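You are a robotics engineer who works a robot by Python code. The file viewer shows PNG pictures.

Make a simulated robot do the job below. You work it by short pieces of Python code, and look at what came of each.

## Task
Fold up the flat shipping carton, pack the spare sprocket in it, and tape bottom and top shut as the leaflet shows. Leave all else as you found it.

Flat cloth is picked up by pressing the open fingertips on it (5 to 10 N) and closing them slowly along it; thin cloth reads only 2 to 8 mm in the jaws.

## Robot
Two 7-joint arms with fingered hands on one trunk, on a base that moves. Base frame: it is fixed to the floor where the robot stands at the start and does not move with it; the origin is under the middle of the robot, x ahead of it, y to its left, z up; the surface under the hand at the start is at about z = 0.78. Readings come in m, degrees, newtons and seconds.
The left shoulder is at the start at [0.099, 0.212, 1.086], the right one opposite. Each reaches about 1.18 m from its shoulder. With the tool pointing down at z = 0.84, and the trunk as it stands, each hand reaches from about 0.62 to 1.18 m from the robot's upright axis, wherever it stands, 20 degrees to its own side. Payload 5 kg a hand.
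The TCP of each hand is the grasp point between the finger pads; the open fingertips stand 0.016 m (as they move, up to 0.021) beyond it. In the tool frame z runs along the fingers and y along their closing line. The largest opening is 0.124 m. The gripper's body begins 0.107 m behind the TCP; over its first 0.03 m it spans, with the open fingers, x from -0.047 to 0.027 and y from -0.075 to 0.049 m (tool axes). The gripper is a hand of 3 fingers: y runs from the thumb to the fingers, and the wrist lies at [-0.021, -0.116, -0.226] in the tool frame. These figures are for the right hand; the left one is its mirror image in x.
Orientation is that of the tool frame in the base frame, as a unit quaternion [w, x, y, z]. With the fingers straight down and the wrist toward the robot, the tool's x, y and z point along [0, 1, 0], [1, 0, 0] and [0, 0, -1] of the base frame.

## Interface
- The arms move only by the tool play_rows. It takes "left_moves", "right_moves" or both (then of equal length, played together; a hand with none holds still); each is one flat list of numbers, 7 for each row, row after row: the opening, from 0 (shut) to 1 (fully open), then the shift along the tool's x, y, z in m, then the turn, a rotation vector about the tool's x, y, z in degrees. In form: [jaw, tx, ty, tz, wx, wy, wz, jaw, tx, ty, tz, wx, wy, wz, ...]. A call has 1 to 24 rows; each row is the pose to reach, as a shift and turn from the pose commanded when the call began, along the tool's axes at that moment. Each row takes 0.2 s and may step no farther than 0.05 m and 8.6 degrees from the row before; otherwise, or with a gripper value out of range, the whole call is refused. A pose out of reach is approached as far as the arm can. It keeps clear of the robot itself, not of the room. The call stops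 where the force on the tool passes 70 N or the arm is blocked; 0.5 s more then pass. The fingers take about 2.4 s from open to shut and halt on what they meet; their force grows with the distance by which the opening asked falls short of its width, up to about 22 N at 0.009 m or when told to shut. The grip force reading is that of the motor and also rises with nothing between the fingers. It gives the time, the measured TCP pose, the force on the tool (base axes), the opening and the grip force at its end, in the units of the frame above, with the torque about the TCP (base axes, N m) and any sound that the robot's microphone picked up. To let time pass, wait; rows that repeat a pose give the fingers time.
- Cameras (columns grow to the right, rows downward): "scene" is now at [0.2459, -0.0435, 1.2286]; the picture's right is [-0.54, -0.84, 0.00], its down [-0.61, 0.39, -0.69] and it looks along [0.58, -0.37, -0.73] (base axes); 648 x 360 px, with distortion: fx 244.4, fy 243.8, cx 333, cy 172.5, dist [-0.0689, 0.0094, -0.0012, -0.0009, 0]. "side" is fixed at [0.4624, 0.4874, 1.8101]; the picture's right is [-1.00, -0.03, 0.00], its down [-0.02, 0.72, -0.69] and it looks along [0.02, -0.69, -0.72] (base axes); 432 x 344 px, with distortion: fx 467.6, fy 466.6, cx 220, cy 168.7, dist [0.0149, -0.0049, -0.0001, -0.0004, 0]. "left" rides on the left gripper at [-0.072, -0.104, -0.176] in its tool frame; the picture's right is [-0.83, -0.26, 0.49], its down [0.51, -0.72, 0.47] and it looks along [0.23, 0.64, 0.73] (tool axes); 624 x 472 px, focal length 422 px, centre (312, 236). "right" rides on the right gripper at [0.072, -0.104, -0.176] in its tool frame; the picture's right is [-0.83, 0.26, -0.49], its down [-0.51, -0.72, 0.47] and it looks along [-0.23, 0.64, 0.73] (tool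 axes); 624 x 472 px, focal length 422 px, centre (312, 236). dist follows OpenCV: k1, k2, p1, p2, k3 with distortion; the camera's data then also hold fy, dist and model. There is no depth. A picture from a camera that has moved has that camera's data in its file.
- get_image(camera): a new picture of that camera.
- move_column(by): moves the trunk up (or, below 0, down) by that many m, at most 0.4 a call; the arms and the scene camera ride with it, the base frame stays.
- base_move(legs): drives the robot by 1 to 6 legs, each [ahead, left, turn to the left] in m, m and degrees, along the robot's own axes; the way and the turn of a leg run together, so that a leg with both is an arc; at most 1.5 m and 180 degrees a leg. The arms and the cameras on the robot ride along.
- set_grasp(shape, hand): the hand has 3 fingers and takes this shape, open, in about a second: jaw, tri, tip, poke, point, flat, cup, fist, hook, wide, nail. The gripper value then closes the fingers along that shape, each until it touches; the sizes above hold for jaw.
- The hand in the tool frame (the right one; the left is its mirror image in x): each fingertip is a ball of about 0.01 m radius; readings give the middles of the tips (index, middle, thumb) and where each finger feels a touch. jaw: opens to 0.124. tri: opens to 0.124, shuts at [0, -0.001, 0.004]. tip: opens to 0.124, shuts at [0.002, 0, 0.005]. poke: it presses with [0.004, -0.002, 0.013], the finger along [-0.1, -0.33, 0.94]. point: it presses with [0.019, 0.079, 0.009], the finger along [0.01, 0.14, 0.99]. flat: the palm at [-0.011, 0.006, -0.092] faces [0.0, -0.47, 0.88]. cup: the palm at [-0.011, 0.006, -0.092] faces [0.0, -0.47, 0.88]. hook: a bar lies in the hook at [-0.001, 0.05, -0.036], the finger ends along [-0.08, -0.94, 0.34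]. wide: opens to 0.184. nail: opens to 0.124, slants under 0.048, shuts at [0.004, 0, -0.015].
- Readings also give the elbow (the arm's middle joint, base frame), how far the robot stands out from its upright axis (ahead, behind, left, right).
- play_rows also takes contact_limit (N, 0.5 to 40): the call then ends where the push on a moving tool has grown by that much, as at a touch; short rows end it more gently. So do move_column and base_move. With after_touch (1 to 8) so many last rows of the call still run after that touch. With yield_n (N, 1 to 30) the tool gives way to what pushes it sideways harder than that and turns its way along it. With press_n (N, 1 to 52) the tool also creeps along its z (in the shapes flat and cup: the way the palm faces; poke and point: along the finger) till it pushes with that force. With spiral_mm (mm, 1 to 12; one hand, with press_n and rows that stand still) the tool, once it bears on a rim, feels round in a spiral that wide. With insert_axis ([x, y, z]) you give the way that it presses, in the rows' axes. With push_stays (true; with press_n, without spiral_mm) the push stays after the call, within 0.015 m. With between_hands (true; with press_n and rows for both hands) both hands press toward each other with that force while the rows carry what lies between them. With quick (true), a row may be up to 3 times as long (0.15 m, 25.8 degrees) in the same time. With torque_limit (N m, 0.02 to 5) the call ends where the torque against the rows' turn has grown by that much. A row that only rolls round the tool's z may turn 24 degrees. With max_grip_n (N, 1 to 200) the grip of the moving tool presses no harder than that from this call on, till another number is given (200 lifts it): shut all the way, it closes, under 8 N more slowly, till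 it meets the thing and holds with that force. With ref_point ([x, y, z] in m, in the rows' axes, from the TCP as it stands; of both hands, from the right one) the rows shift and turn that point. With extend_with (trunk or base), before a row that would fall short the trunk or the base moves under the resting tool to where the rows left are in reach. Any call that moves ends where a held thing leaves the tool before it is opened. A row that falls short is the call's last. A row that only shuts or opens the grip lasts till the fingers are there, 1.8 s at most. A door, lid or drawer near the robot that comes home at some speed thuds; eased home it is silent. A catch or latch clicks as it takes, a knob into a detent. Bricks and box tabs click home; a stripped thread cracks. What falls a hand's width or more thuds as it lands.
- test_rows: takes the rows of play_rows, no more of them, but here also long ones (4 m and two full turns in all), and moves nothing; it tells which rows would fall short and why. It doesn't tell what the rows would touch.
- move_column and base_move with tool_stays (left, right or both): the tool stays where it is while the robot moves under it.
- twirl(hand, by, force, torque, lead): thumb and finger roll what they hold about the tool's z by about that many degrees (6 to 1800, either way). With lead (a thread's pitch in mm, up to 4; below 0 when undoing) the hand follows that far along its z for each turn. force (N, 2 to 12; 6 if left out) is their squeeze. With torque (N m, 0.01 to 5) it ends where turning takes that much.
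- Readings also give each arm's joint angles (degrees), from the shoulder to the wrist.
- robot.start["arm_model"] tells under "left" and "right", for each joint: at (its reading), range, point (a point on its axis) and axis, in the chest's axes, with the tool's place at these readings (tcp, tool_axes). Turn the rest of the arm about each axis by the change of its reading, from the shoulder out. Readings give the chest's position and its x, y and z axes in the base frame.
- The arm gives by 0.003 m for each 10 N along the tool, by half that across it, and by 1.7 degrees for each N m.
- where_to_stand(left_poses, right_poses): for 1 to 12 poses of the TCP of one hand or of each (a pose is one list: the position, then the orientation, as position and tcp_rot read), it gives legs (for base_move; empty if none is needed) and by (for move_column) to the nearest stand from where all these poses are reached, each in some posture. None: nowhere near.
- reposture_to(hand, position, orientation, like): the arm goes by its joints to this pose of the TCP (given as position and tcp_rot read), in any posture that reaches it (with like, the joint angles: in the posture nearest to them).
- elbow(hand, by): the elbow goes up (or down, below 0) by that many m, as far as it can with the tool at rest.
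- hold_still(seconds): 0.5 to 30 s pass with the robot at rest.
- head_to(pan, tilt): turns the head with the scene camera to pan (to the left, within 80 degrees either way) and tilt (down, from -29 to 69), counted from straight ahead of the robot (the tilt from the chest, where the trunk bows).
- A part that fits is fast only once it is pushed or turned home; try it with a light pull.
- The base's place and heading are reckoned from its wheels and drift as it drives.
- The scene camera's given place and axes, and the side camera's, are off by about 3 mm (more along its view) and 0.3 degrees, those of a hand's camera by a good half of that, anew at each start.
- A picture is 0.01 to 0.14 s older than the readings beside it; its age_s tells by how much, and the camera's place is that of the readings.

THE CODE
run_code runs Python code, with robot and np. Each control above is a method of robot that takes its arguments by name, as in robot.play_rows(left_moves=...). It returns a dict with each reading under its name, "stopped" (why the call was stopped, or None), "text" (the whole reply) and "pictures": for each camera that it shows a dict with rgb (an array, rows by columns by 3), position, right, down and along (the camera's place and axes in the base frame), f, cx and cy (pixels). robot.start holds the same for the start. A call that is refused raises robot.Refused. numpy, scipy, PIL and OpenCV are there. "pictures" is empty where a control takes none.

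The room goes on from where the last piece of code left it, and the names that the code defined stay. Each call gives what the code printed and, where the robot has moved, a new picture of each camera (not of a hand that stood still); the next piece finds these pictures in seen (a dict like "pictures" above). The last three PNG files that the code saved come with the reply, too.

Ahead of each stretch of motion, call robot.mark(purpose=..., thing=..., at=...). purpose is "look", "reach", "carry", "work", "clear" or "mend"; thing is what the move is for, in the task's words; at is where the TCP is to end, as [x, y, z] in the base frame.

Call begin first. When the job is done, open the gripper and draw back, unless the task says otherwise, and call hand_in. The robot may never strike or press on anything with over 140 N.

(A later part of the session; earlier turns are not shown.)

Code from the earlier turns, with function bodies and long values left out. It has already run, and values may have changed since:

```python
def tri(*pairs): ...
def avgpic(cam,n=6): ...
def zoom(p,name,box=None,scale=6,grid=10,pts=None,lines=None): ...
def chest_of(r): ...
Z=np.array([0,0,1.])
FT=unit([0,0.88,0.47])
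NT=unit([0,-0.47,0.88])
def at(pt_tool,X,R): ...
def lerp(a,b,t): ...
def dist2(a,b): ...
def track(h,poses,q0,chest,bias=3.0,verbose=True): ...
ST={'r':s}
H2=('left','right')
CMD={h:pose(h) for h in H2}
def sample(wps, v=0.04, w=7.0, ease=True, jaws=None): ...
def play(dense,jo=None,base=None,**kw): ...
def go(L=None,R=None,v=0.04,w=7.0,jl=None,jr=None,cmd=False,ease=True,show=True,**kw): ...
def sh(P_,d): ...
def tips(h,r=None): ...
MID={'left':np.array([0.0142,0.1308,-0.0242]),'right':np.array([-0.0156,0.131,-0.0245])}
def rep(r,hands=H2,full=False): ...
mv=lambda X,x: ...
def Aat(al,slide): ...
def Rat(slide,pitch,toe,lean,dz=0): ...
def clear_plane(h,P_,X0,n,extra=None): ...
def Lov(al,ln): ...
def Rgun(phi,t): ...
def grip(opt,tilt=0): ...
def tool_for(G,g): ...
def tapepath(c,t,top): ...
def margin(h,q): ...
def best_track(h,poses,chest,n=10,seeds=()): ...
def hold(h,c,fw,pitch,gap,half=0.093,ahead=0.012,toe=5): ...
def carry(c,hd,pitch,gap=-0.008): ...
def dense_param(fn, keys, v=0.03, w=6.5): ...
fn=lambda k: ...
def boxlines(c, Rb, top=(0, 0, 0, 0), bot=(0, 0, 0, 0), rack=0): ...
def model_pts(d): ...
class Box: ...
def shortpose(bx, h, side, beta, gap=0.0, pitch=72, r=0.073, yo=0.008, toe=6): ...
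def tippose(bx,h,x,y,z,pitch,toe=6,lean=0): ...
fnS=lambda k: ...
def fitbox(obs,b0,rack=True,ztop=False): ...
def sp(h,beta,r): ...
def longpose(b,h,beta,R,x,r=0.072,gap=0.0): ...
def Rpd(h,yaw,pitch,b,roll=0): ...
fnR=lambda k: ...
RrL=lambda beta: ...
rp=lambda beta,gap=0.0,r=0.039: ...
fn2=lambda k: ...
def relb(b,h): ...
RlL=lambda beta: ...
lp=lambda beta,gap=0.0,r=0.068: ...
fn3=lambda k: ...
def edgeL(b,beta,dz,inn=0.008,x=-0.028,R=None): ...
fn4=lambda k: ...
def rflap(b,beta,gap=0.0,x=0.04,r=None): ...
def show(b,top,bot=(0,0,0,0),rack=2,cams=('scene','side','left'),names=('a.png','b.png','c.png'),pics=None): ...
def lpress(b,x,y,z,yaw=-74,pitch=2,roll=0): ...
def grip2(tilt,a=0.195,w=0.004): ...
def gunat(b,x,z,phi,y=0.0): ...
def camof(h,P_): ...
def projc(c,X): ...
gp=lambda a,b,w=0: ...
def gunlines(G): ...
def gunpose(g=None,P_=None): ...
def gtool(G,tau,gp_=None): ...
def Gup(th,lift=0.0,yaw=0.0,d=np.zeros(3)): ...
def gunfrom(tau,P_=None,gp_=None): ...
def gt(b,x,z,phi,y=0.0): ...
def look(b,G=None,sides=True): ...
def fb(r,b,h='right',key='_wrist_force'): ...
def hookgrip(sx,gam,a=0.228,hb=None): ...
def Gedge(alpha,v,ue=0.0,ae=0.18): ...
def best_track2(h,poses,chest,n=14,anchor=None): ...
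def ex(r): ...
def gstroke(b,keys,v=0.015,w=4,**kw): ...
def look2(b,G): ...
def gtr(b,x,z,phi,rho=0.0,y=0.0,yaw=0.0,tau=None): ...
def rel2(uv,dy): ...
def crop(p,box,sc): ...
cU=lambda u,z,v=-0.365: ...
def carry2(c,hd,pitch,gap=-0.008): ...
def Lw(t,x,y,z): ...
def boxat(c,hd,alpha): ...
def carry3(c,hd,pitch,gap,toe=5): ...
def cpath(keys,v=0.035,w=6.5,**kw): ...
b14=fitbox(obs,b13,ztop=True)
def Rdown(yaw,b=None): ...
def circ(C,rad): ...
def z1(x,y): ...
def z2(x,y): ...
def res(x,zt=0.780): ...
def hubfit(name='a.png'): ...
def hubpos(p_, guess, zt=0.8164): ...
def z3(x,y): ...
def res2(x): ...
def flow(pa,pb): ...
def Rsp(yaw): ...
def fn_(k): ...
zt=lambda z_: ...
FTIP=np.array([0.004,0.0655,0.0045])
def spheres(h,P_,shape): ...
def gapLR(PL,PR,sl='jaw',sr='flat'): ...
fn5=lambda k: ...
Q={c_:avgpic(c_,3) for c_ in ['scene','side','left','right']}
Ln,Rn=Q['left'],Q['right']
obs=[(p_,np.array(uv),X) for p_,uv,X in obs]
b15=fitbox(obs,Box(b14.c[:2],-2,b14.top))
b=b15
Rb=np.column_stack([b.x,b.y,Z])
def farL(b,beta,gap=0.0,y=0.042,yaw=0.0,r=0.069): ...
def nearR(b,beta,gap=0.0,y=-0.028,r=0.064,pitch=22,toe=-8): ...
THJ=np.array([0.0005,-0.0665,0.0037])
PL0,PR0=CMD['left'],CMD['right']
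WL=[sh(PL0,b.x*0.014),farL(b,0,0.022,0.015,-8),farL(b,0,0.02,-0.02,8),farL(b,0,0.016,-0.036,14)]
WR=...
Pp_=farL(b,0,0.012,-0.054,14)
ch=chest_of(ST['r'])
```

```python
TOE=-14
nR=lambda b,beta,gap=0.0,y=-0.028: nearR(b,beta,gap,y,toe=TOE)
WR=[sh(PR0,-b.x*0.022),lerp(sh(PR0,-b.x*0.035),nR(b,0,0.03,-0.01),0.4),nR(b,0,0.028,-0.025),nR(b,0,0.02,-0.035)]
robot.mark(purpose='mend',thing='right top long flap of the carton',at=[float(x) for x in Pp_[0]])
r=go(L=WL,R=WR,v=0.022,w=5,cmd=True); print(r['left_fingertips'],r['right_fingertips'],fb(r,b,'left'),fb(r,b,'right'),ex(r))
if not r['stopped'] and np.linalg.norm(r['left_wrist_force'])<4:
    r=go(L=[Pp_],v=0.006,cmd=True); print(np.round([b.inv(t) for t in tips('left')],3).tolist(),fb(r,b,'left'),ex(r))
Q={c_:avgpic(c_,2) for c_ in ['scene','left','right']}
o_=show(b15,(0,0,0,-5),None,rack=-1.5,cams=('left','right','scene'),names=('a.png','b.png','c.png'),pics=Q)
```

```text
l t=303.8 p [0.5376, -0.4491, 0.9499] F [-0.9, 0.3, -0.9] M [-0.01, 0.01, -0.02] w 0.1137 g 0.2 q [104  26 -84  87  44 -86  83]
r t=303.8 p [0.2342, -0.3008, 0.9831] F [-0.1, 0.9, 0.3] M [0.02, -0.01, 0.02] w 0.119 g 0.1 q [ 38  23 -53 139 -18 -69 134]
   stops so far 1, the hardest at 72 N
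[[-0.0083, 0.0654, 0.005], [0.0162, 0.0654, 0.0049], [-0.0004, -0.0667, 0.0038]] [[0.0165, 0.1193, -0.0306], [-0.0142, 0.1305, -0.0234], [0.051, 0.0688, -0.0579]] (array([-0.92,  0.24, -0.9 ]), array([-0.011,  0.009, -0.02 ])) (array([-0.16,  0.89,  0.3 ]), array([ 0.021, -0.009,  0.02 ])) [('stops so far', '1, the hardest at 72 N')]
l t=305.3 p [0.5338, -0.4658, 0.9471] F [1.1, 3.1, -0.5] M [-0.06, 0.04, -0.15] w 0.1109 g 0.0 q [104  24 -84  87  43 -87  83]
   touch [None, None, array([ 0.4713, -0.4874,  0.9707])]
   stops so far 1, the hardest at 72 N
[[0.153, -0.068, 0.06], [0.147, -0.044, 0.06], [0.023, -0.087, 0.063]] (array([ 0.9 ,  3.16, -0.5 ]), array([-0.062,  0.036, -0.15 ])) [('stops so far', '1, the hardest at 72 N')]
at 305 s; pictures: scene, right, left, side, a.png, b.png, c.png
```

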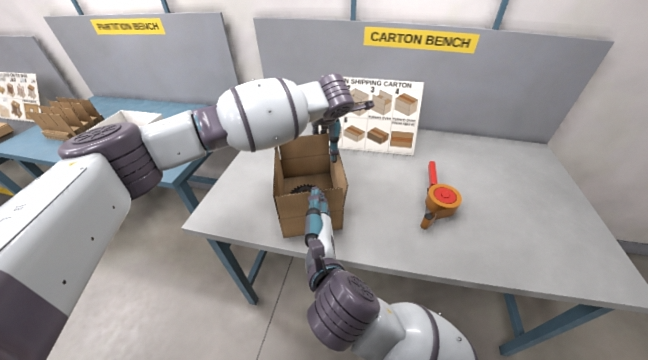

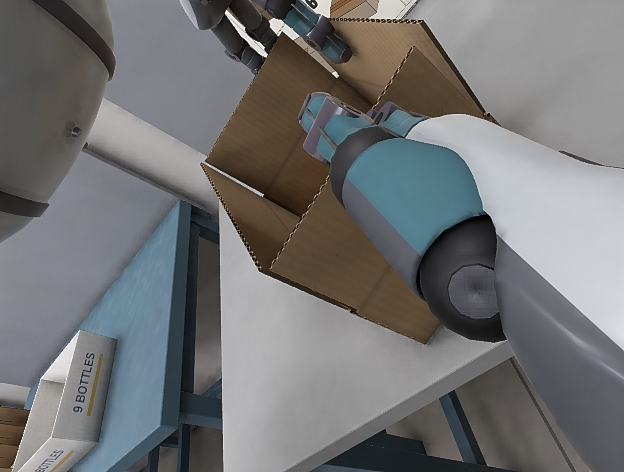

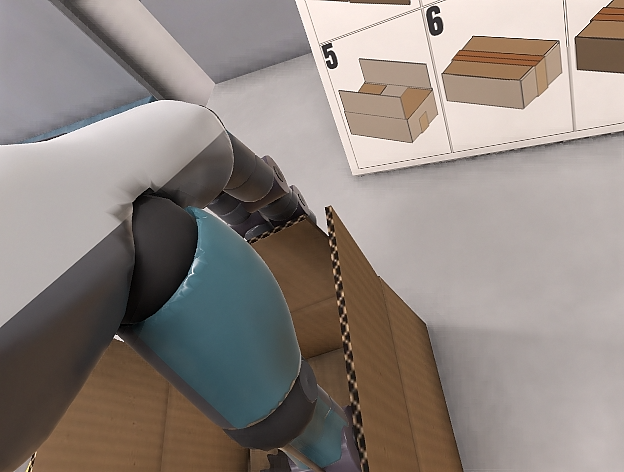

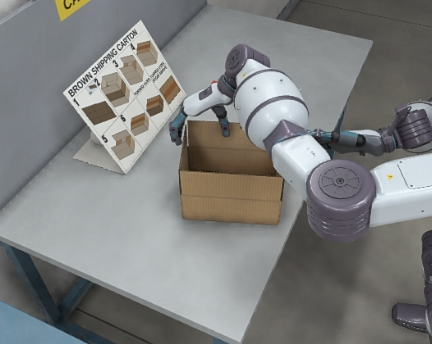

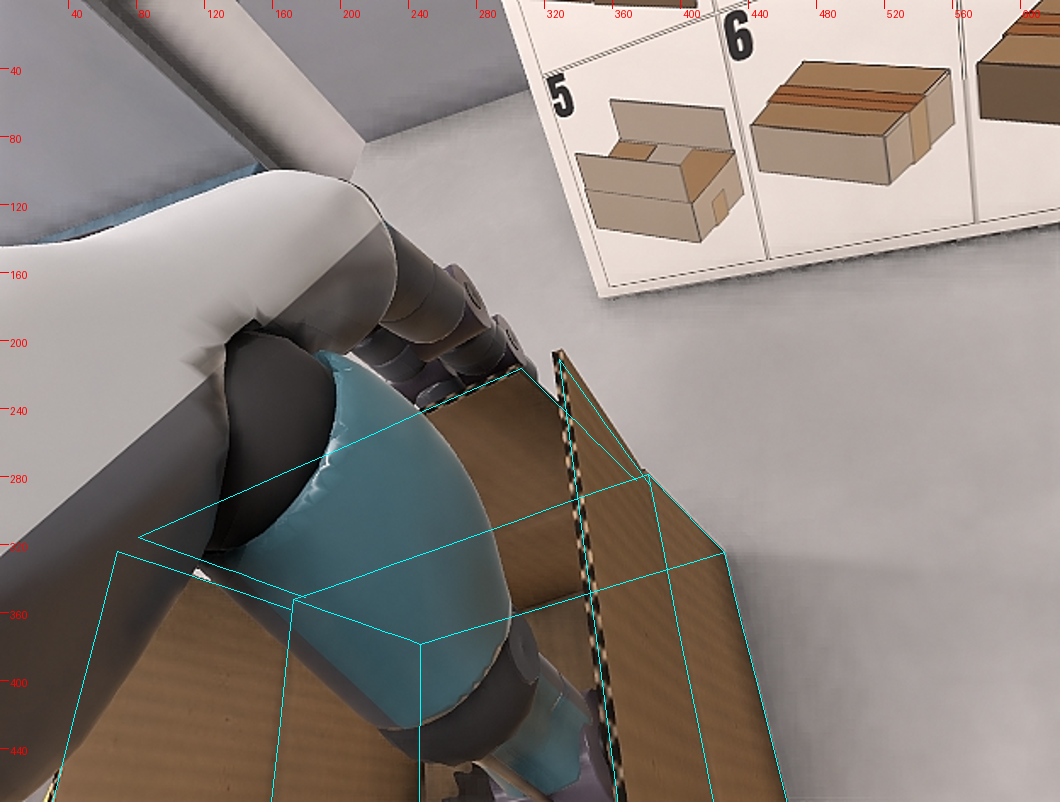

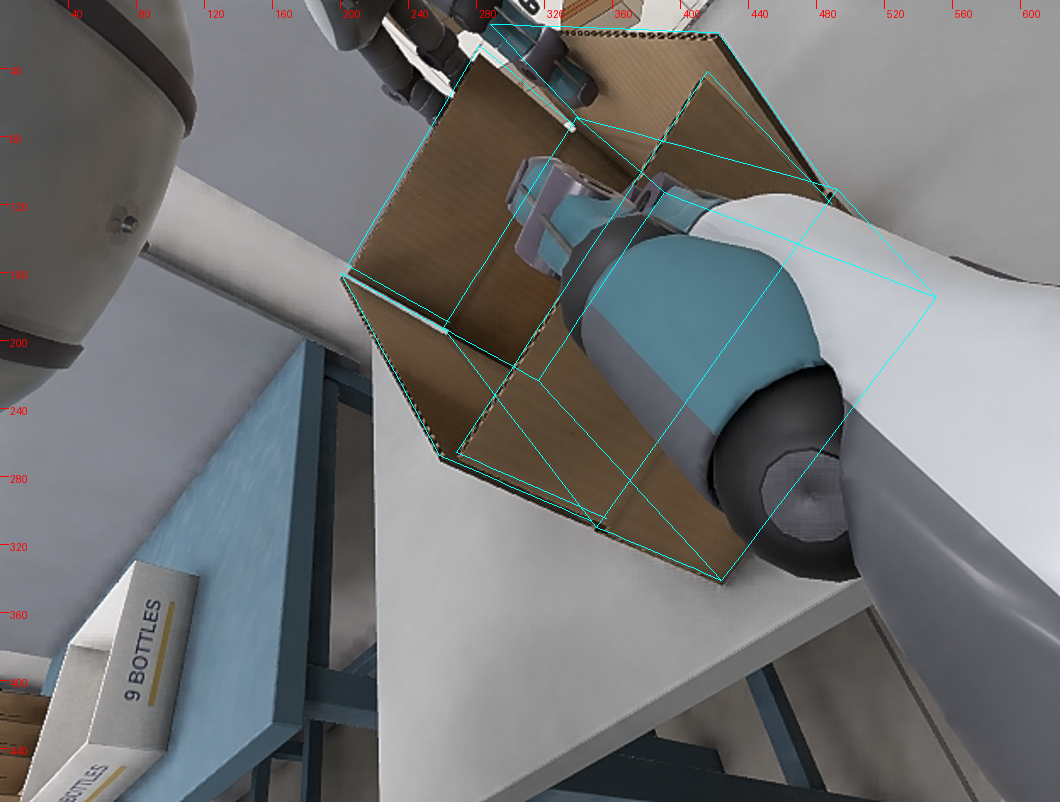

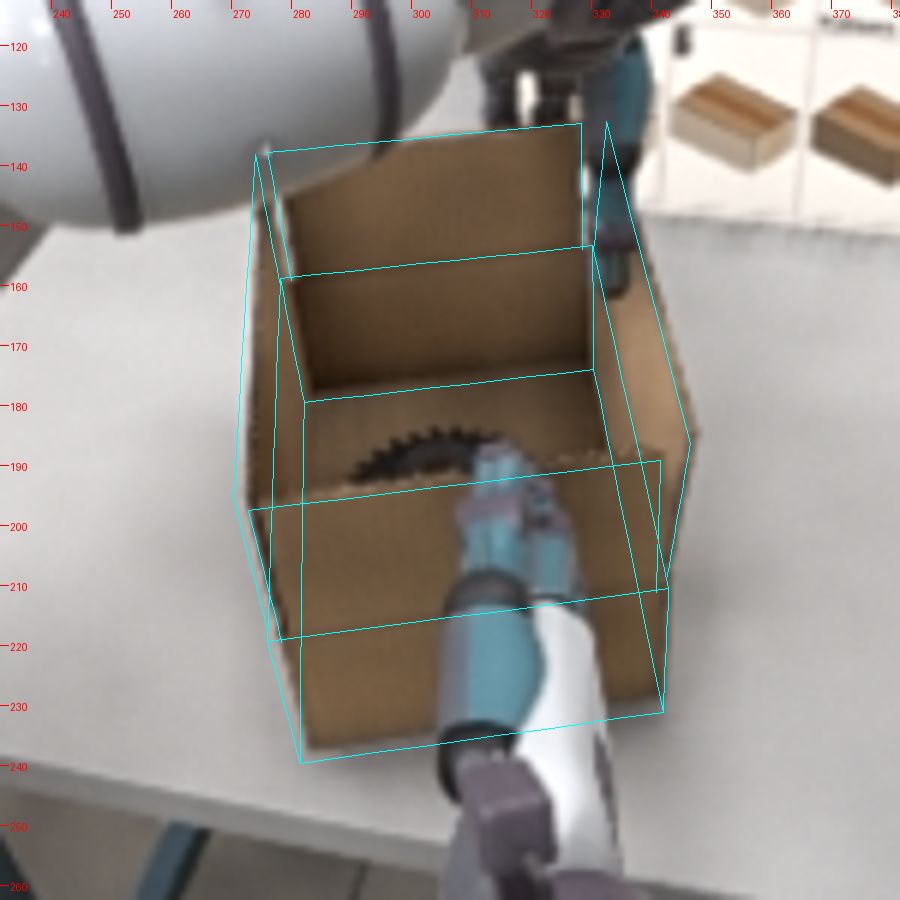

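```python
fn5=lambda k:{'left':farL(b,k[0],k[1],k[2],k[3]),'right':nR(b,k[4],k[5],k[6])}
robot.mark(purpose='work',thing='top short flaps of the carton',at=[float(x) for x in farL(b,92)[0]])
K0=(0,0.012,-0.054,14,0,0.02,-0.035); K1=(20,-0.001,-0.053,14,24,-0.001,-0.035)
d=dense_param(fn5,[K0,(0,0.001,-0.054,14,0,0.001,-0.035),K1],v=0.006,w=4)
r=play(d,None,dict(CMD),contact_limit=7); rep(r); print(fb(r,b,'left'),fb(r,b,'right'),relb(b,'left'),relb(b,'right'))
Q={c_:avgpic(c_,2) for c_ in ['scene','left','right']}
o_=show(b15,(20,24,0,-5),None,rack=-1.5,cams=('left','right','scene'),names=('a.png','b.png','c.png'),pics=Q)
```

```text
l t=308.2 p [0.4971, -0.4639, 0.9498] F [4.6, 1.3, -0.5] M [-0.03, -0.07, -0.18] w 0.115 g 7.0 q [104  26 -84  93  43 -90  87]
   touch [array([ 0.5558, -0.4613,  0.9408]), array([ 0.5546, -0.4383,  0.9415]), array([ 0.4403, -0.4852,  0.9707])]
r t=308.2 p [0.2814, -0.3004, 0.9855] F [-4.2, 1.1, 2.2] M [-0.17, 0.09, -0.47] w 0.119 g 0.2 q [ 42  21 -52 134 -13 -70 134]
   touch [None, array([ 0.3586, -0.415 ,  0.934 ]), None]
   stops so far 1, the hardest at 72 N
(array([ 4.51,  1.59, -0.5 ]), array([-0.025, -0.072, -0.18 ])) (array([-4.26,  0.83,  2.2 ]), array([-0.175,  0.079, -0.47 ])) ('tips', [[0.1157, -0.0688, 0.0626], [0.1145, -0.0436, 0.0626]], 'touch', [[0.1087, -0.0679, 0.0591], [0.106, -0.045, 0.0598], [-0.0051, -0.0991, 0.089]]) ('tips', [[-0.0998, -0.0227, 0.093], [-0.0982, -0.0265, 0.0611]], 'touch', [None, [-0.0911, -0.0342, 0.0523], None])
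at 308 s; pictures: scene, right, left, side, a.png, b.png, c.png
```

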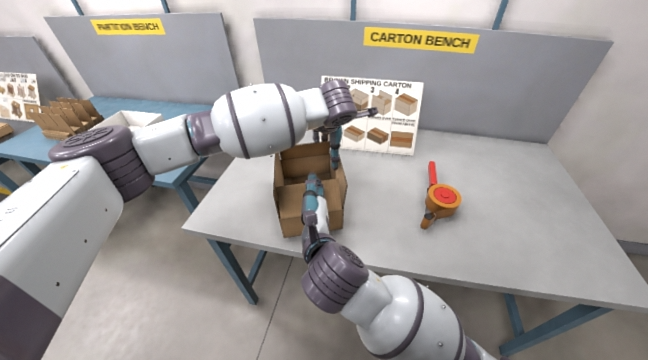

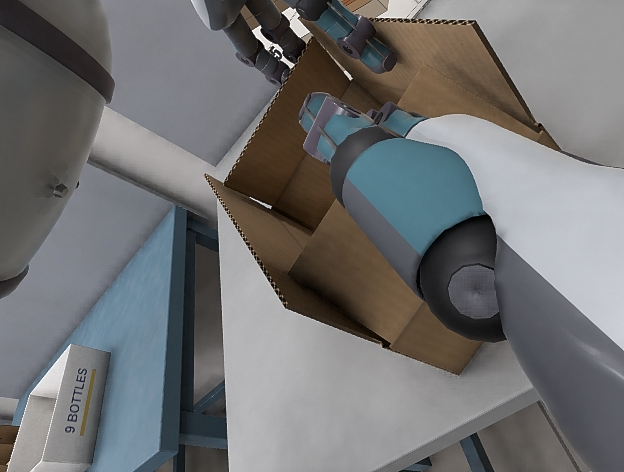

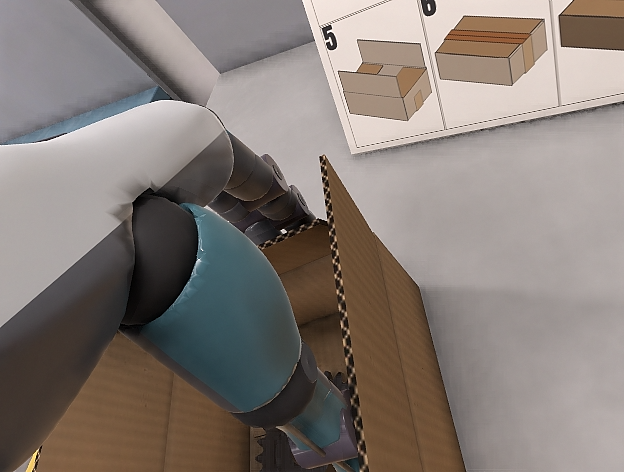

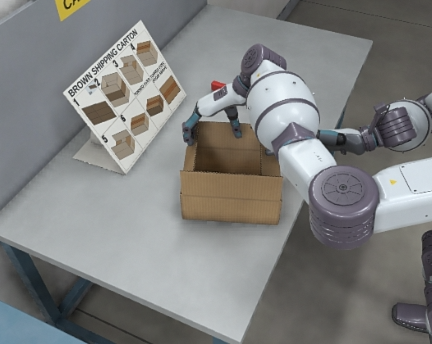

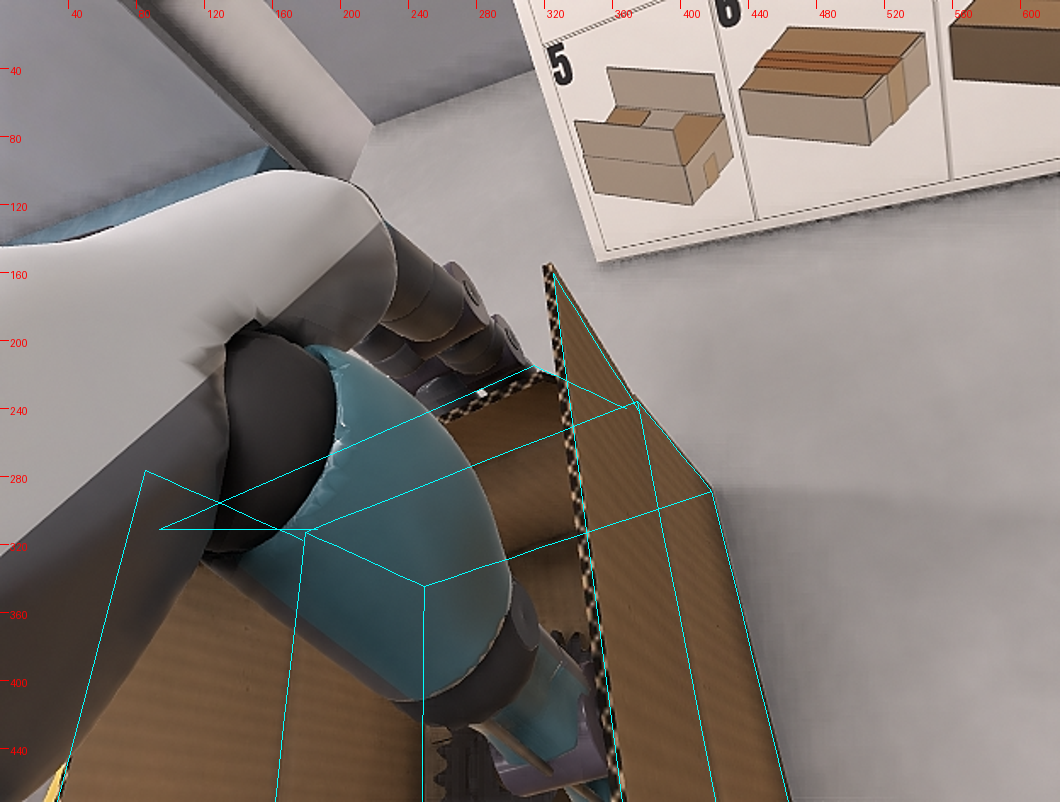

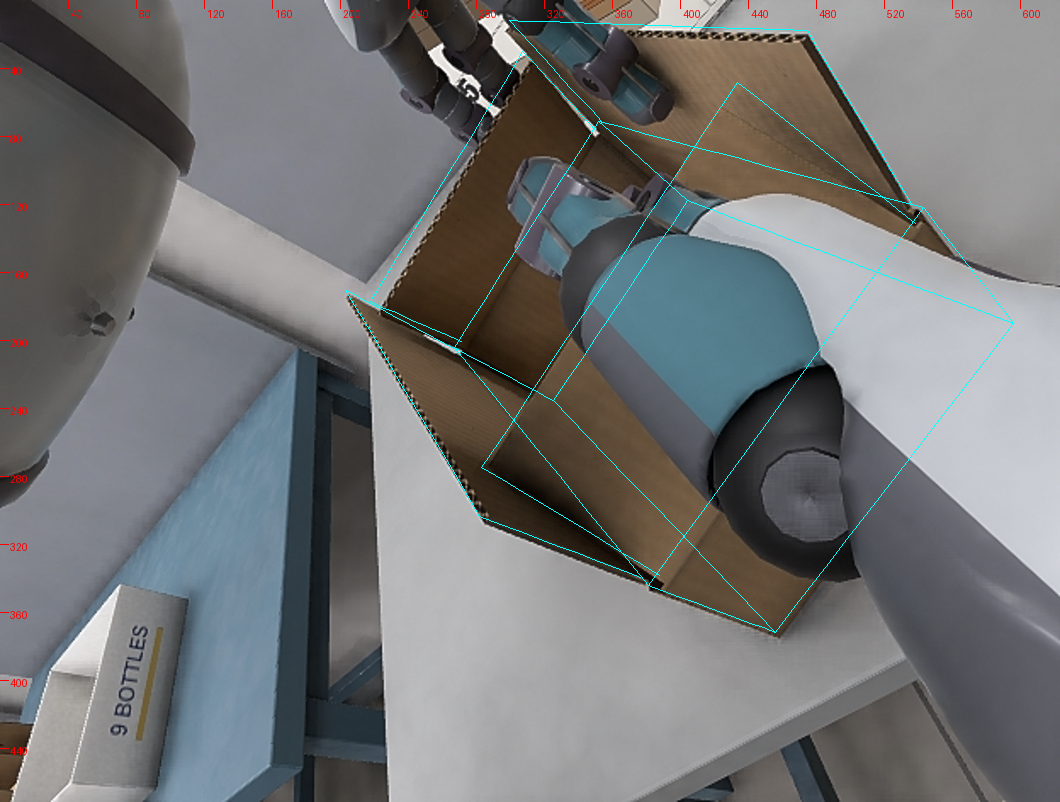

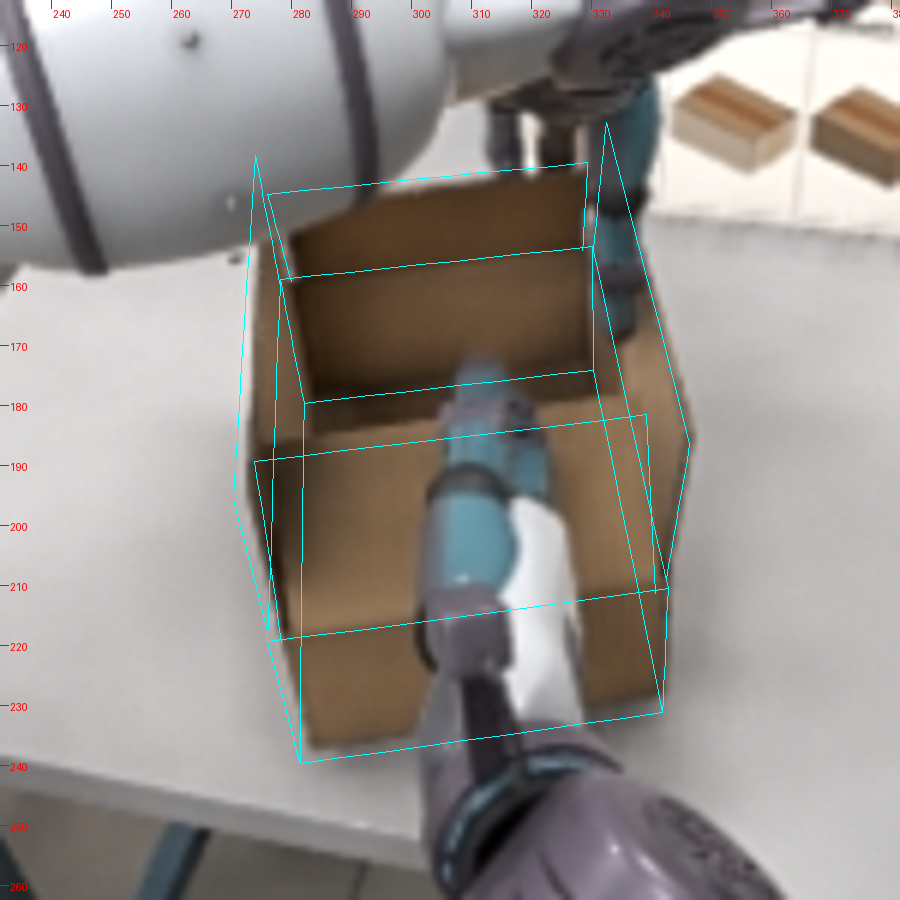

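```python
KS=[K1,(20,0.001,-0.025,6,30,-0.001,-0.033),(26,0.0,0.012,1,44,-0.001,-0.028),(44,-0.001,0.034,0,68,-0.002,-0.028),(62,-0.001,0.042,0,84,-0.002,-0.030)]
d=dense_param(fn5,KS,v=0.014,w=4)
print(min(gapLR(a_,b_) for a_,b_ in zip(d['left'],d['right'])),len(d['left']))
d1={h:d[h][:7] for h in d}; d2={h:d[h][7:] for h in d}
r=play(d1,None,dict(CMD)); rep(r); print(fb(r,b,'left'),fb(r,b,'right'))
if not r['stopped'] and max(np.linalg.norm(r[h+'_wrist_force']) for h in H2)<8:
    r=play(d2,None,dict(CMD)); rep(r); print(fb(r,b,'left'),fb(r,b,'right'))
print(relb(b,'left'),relb(b,'right'),np.round(b.inv(tips('left')[2]),4))
Q={c_:avgpic(c_,2) for c_ in ['scene','left','right']}
o_=show(b15,(66,86,0,0),None,rack=-1.5,cams=('left','right','scene'),names=('a.png','b.png','c.png'),pics=Q)
```

```text
(0.039, 11, 8) 11
STOPPED: stopped in row 4 (left hand): the held thing left the tool; the commanded pose is now the measured one
l t=309.4 p [0.4978, -0.4451, 0.9514] F [3.2, 1.0, 2.1] M [0.03, -0.11, 0.04] w 0.1119 g 0.1 q [103  29 -84  96  42 -87  83]
   touch [array([ 0.5574, -0.4477,  0.943 ]), array([ 0.5572, -0.4235,  0.943 ]), None]
r t=309.4 p [0.2835, -0.3015, 0.9863] F [-2.2, -0.8, 2.5] M [-0.33, -0.05, -0.33] w 0.119 g 0.1 q [ 42  20 -52 134 -14 -71 133]
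   touch [None, array([ 0.3579, -0.4131,  0.9336]), None]
   stops so far 1, the hardest at 72 N
(array([3.13, 1.2 , 2.1 ]), array([ 0.037, -0.108,  0.04 ])) (array([-2.14, -0.94,  2.5 ]), array([-0.326, -0.071, -0.33 ]))
('tips', [[0.1168, -0.0537, 0.0652], [0.1144, -0.03, 0.066]], 'touch', [[0.1094, -0.0542, 0.0613], [0.1076, -0.0301, 0.0613], None]) ('tips', [[-0.099, -0.0249, 0.0951], [-0.0981, -0.0265, 0.061]], 'touch', [None, [-0.0919, -0.0323, 0.0519], None]) [-0.0157 -0.0655  0.0649]
at 309 s; pictures: scene, left, side, a.png, b.png, c.png
```

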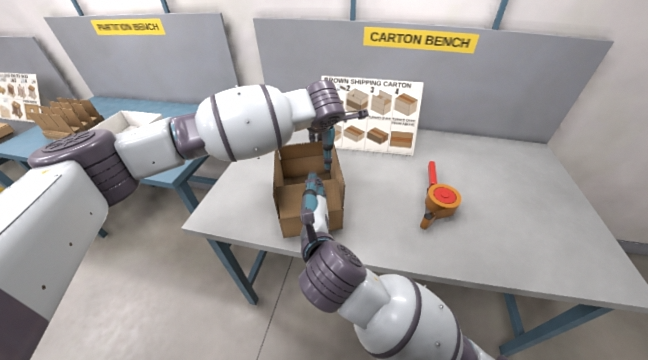

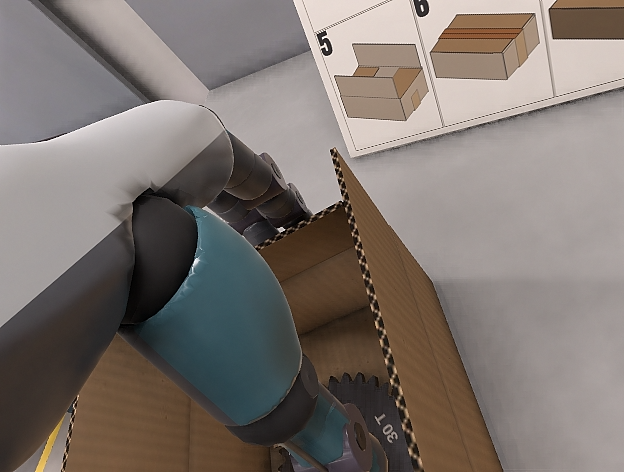

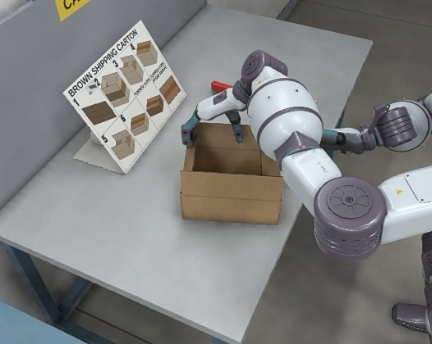

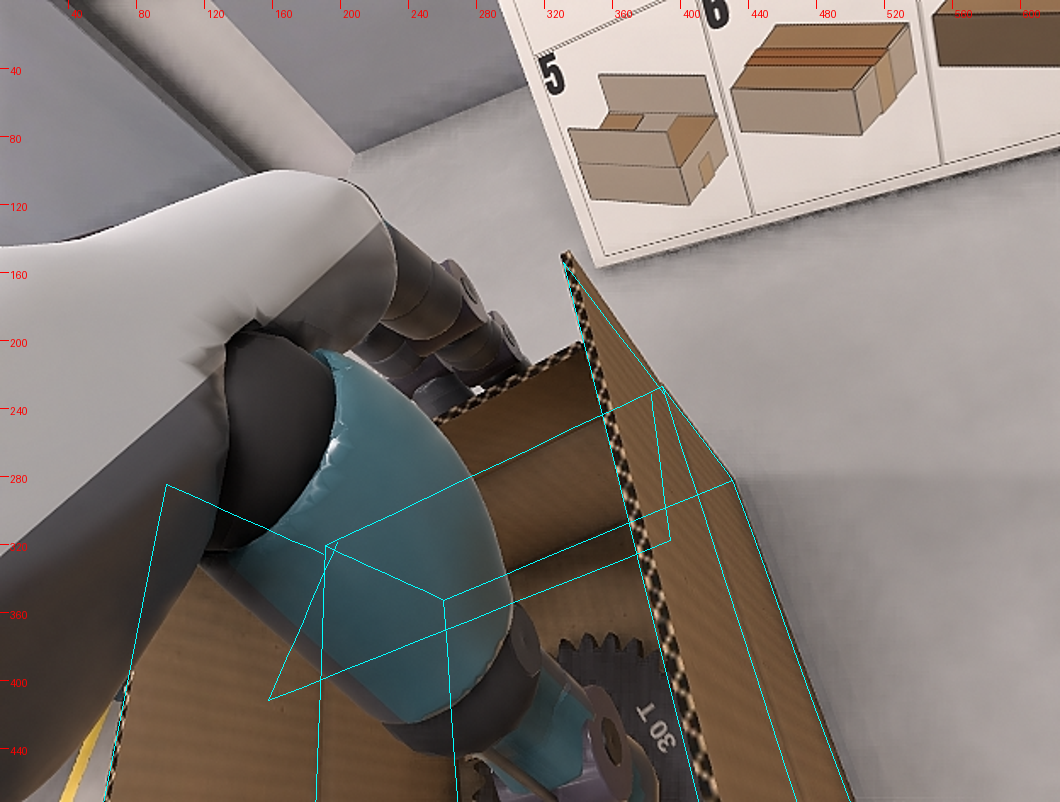

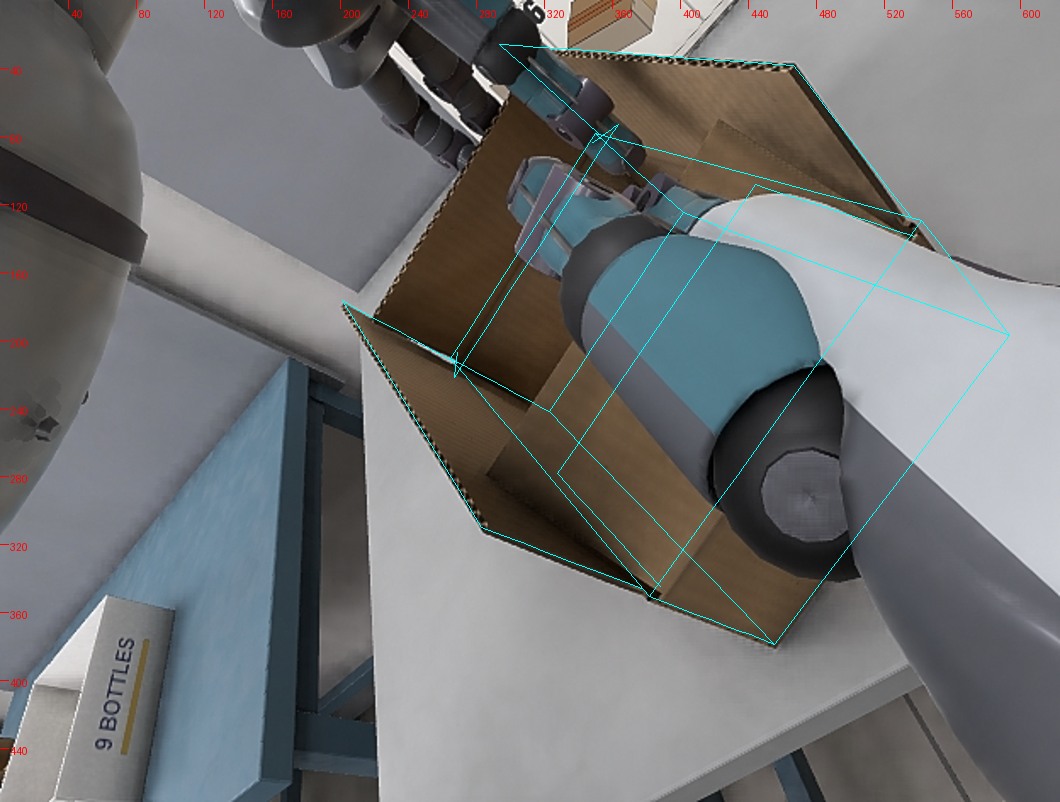

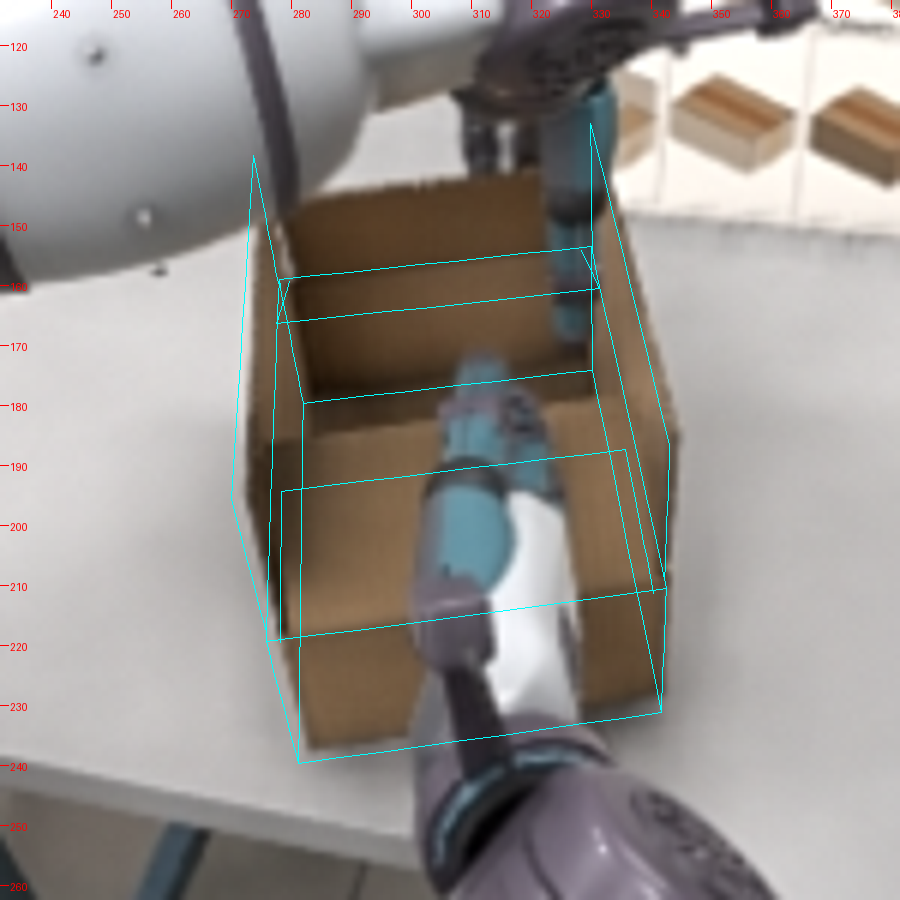

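```python
Kc=(20,0.0,-0.042,10,25,-0.001,-0.034); print(dist2(fn5(Kc)['left'],CMD['left']),dist2(fn5(Kc)['right'],CMD['right']))
KS=[Kc,(21,0.001,-0.02,5,31,-0.001,-0.033),(27,0.0,0.012,1,45,-0.001,-0.028),(44,-0.001,0.034,0,68,-0.002,-0.028),(62,-0.001,0.042,0,84,-0.002,-0.030)]
d=dense_param(fn5,KS,v=0.013,w=4)
r=play(d,None,dict(CMD)); rep(r); print(fb(r,b,'left'),fb(r,b,'right'))
print(relb(b,'left'),relb(b,'right'),np.round(b.inv(tips('left')[2]),4))
Q={c_:avgpic(c_,2) for c_ in ['scene','left','right']}
o_=show(b15,(66,86,0,0),None,rack=-1.5,cams=('left','right','scene'),names=('a.png','b.png','c.png'),pics=Q)
```

```text
(np.float64(0.006287052961996316), np.float64(1.9412839524605567)) (np.float64(0.008718581407150547), np.float64(3.1625865923242884))
l t=312.1 p [0.4631, -0.3488, 0.926] F [2.5, -1.0, 3.8] M [-0.05, -0.25, -0.09] w 0.1092 g 0.0 q [100  43 -84 108  42 -79  76]
   touch [array([ 0.5233, -0.3618,  0.9148]), array([ 0.5292, -0.3421,  0.9109]), None]
r t=312.1 p [0.3226, -0.3024, 0.9438] F [-0.9, -0.2, 4.2] M [-0.48, -0.23, -0.13] w 0.119 g 0.0 q [ 43  18 -51 126 -13 -70 134]
   touch [None, array([ 0.3902, -0.4177,  0.8899]), None]
   stops so far 1, the hardest at 72 N
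(array([ 2.56, -0.84,  3.8 ]), array([-0.034, -0.253, -0.09 ])) (array([-0.89, -0.26,  4.2 ]), array([-0.464, -0.26 , -0.13 ]))
('tips', [[0.0723, 0.0301, 0.0391], [0.0739, 0.0541, 0.0399]], 'touch', [[0.0699, 0.0294, 0.0331], [0.0745, 0.0494, 0.0292], None]) ('tips', [[-0.0654, -0.0268, 0.0487], [-0.0666, -0.0288, 0.0163]], 'touch', [None, [-0.0594, -0.0349, 0.0082], None]) [-0.0572  0.0386  0.0402]
at 312 s; pictures: scene, right, left, side, a.png, b.png, c.png
```

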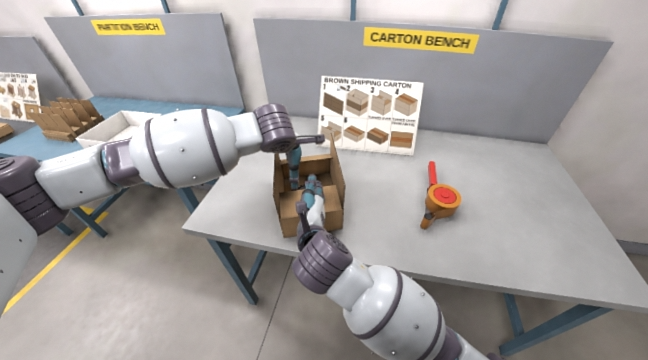

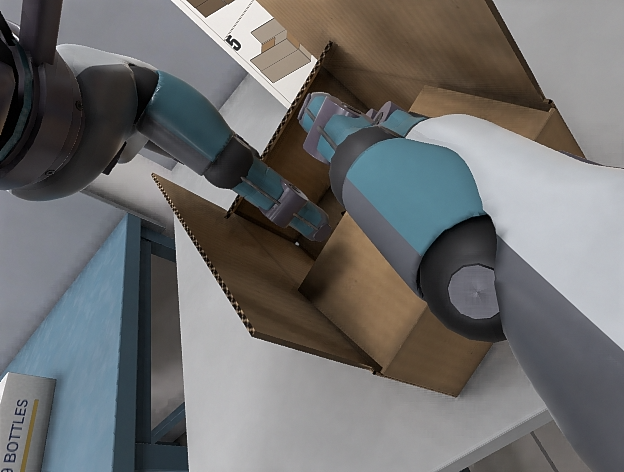

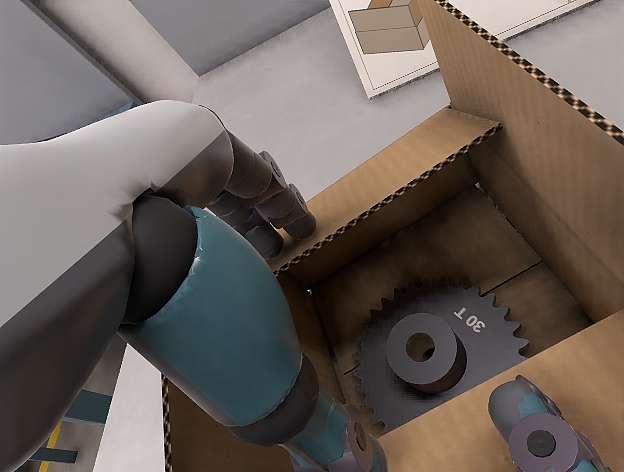

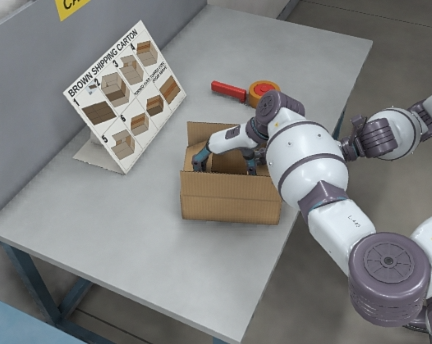

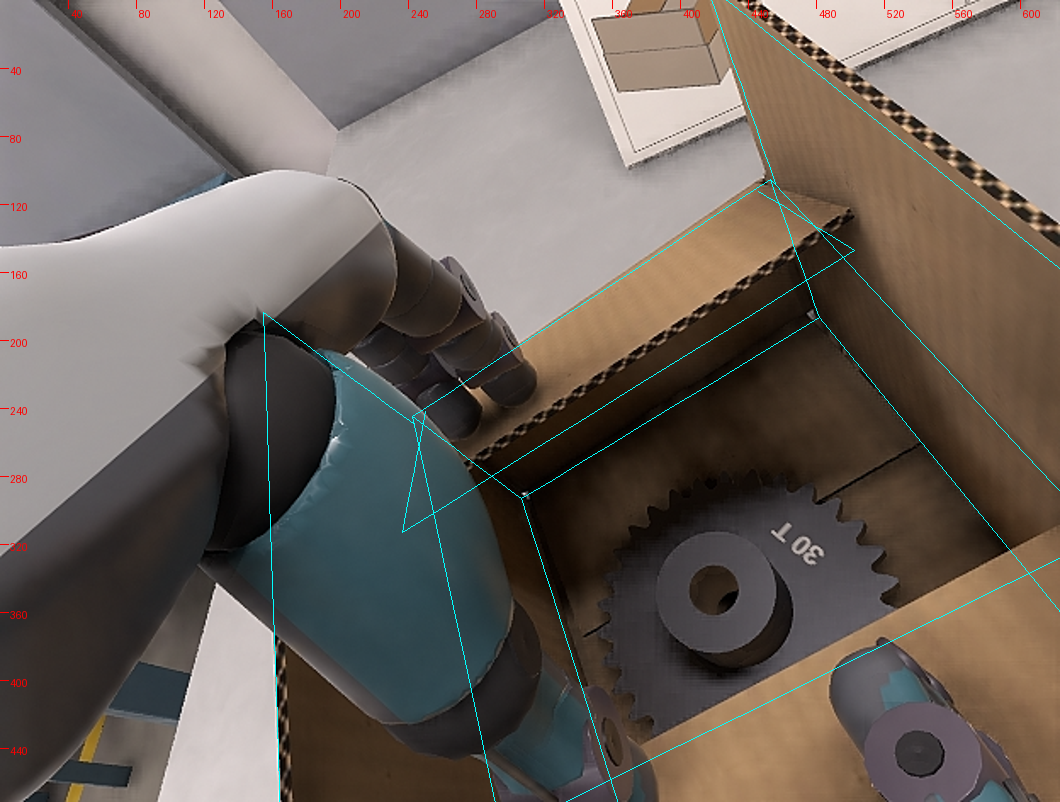

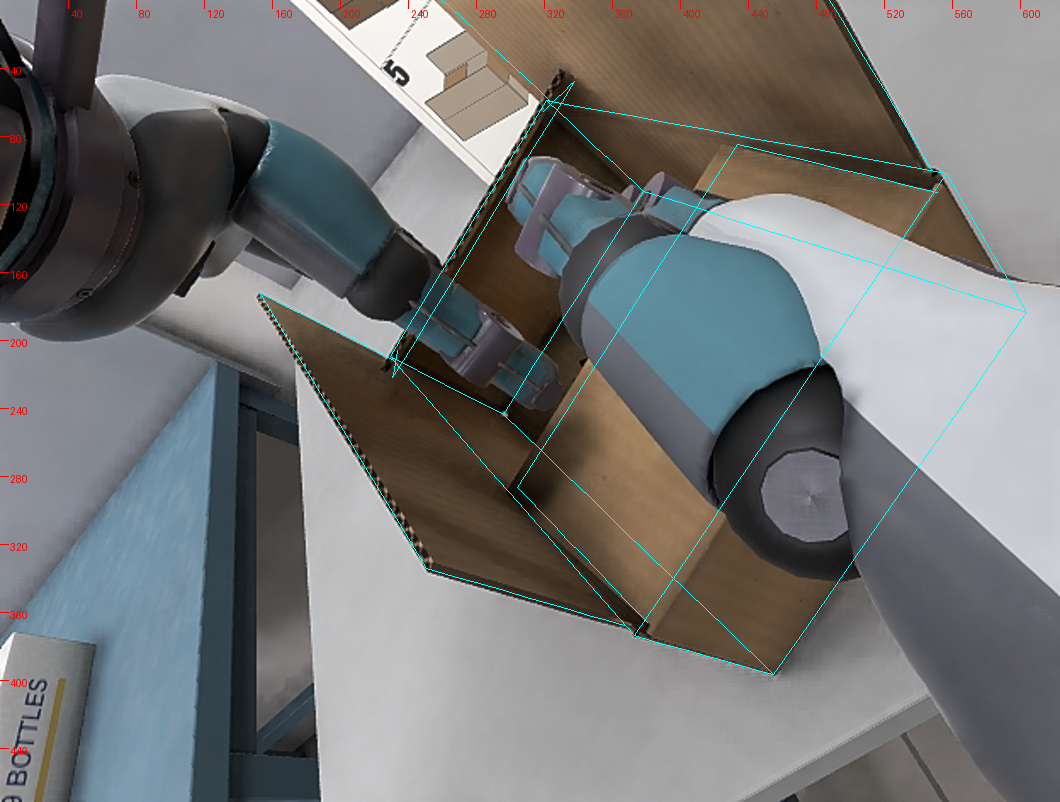

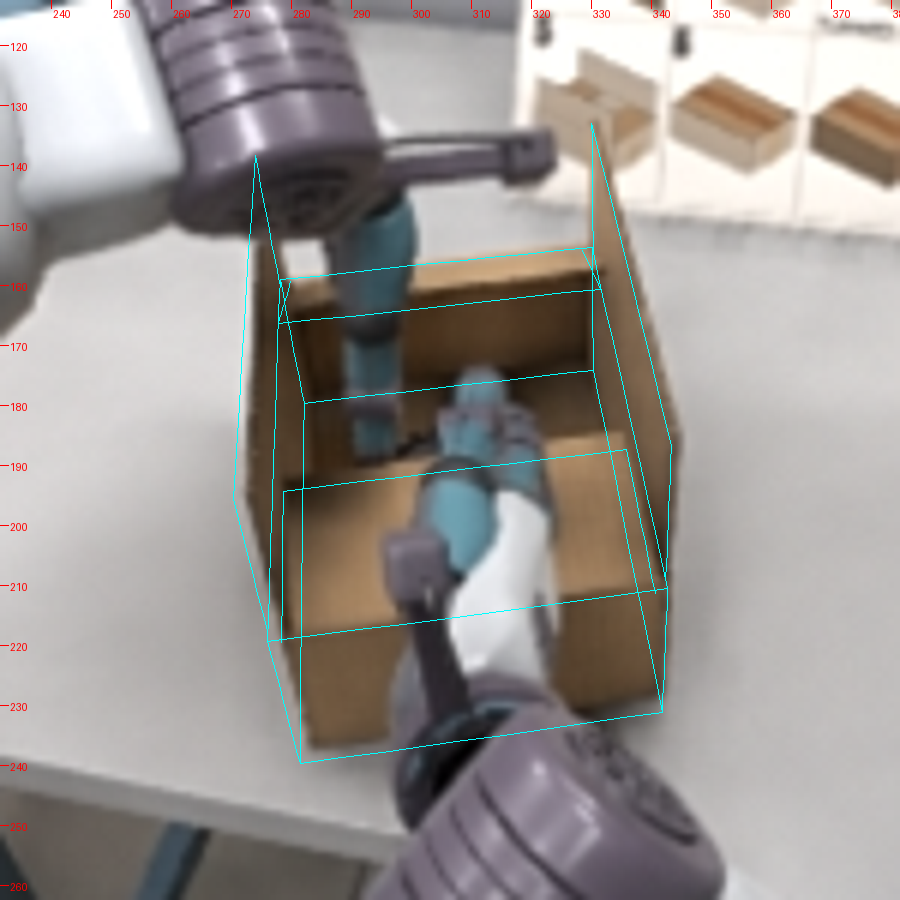

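```python
WR2=[tippose(b,'right',-0.115,-0.035,0.03,23,-16),tippose(b,'right',-0.156,-0.07,0.03,20,-22),tippose(b,'right',-0.150,-0.120,0.03,20,-22),tippose(b,'right',-0.065,-0.138,0.05,34,-6),rflap(b,0,0.016)]
ch=chest_of(ST['r'])
o=track('right',WR2+[rflap(b,45),rflap(b,90)],ST['r']['right_joint angles'],ch)
PLh=farL(b,93,-0.001,0.042,0)
dd,_=sample({'right':[CMD['right']]+WR2},0.035,7)
for P_ in dd['right']:
    S_=spheres('right',P_,'flat'); 
    def dflap(c_):
        q_=b.inv(c_); return np.linalg.norm([max(0,abs(q_[0])-0.133),q_[1]+0.093,max(0,q_[2]-0.092)])
    print(np.round(b.inv(P_[0]+P_[1]@MID['right']),3),gapLR(PLh,P_),round(min(dflap(c_)-r_ for c_,r_ in S_),3))
print([gapLR(PLh,rflap(b,be)) for be in (0,30,60,90)])
```

```text
r [ 35.  15. -49. 132. -21. -71. 130.] err 0.000 elbow [-0.35 -0.87  0.8 ] wrist [-0.21 -0.52  1.03]
r [ 25.  13. -47. 135. -32. -68. 128.] err 0.000 elbow [-0.43 -0.87  0.79] wrist [-0.25 -0.53  1.01]
r [ 22.  16. -40. 137. -26. -65. 125.] err 0.000 elbow [-0.44 -0.9   0.79] wrist [-0.23 -0.58  1.01]
r [ 39.  20. -25. 133.  20. -76. 113.] err 0.000 elbow [-0.31 -0.92  0.83] wrist [-0.09 -0.65  1.1 ]
r [ 62.  22. -21. 104.  67. -82. 108.] err 0.000 elbow [-0.15 -0.91  0.92] wrist [ 0.14 -0.69  1.18]
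r [ 62.  19. -24. 102.  70. -77. 106.] err 0.000 elbow [-0.15 -0.89  0.91] wrist [ 0.14 -0.64  1.15]
r [ 59.  19. -25.  98.  76. -72.  98.] err 0.000 elbow [-0.17 -0.88  0.9 ] wrist [ 0.15 -0.64  1.08]
[-0.086 -0.032  0.022] (0.037, 11, 6) 0.05
[-0.119 -0.036  0.03 ] (0.047, 0, 8) 0.046
[-0.154 -0.065  0.029] (0.073, 0, 8) 0.024
[-0.153 -0.099  0.03 ] (0.079, 0, 8) 0.01
[-0.145 -0.125  0.028] (0.086, 0, 8) 0.018
[-0.12  -0.133  0.032] (0.076, 0, 8) 0.026
[-0.088 -0.137  0.043] (0.062, 0, 11) 0.024
[-0.06  -0.138  0.051] (0.056, 0, 11) 0.03
[-0.036 -0.137  0.055] (0.065, 0, 11) 0.033
[-0.013 -0.135  0.06 ] (0.077, 0, 5) 0.031
[ 0.009 -0.13   0.065] (0.087, 0, 5) 0.026
[ 0.03  -0.124  0.071] (0.103, 0, 5) 0.02
[ 0.04  -0.12   0.074] (0.111, 0, 5) 0.016
[(0.098, 0, 5), (0.075, 9, 7), (0.047, 9, 7), (0.034, 6, 7)]
at 312 s; pictures: none, as the robot has not moved
```

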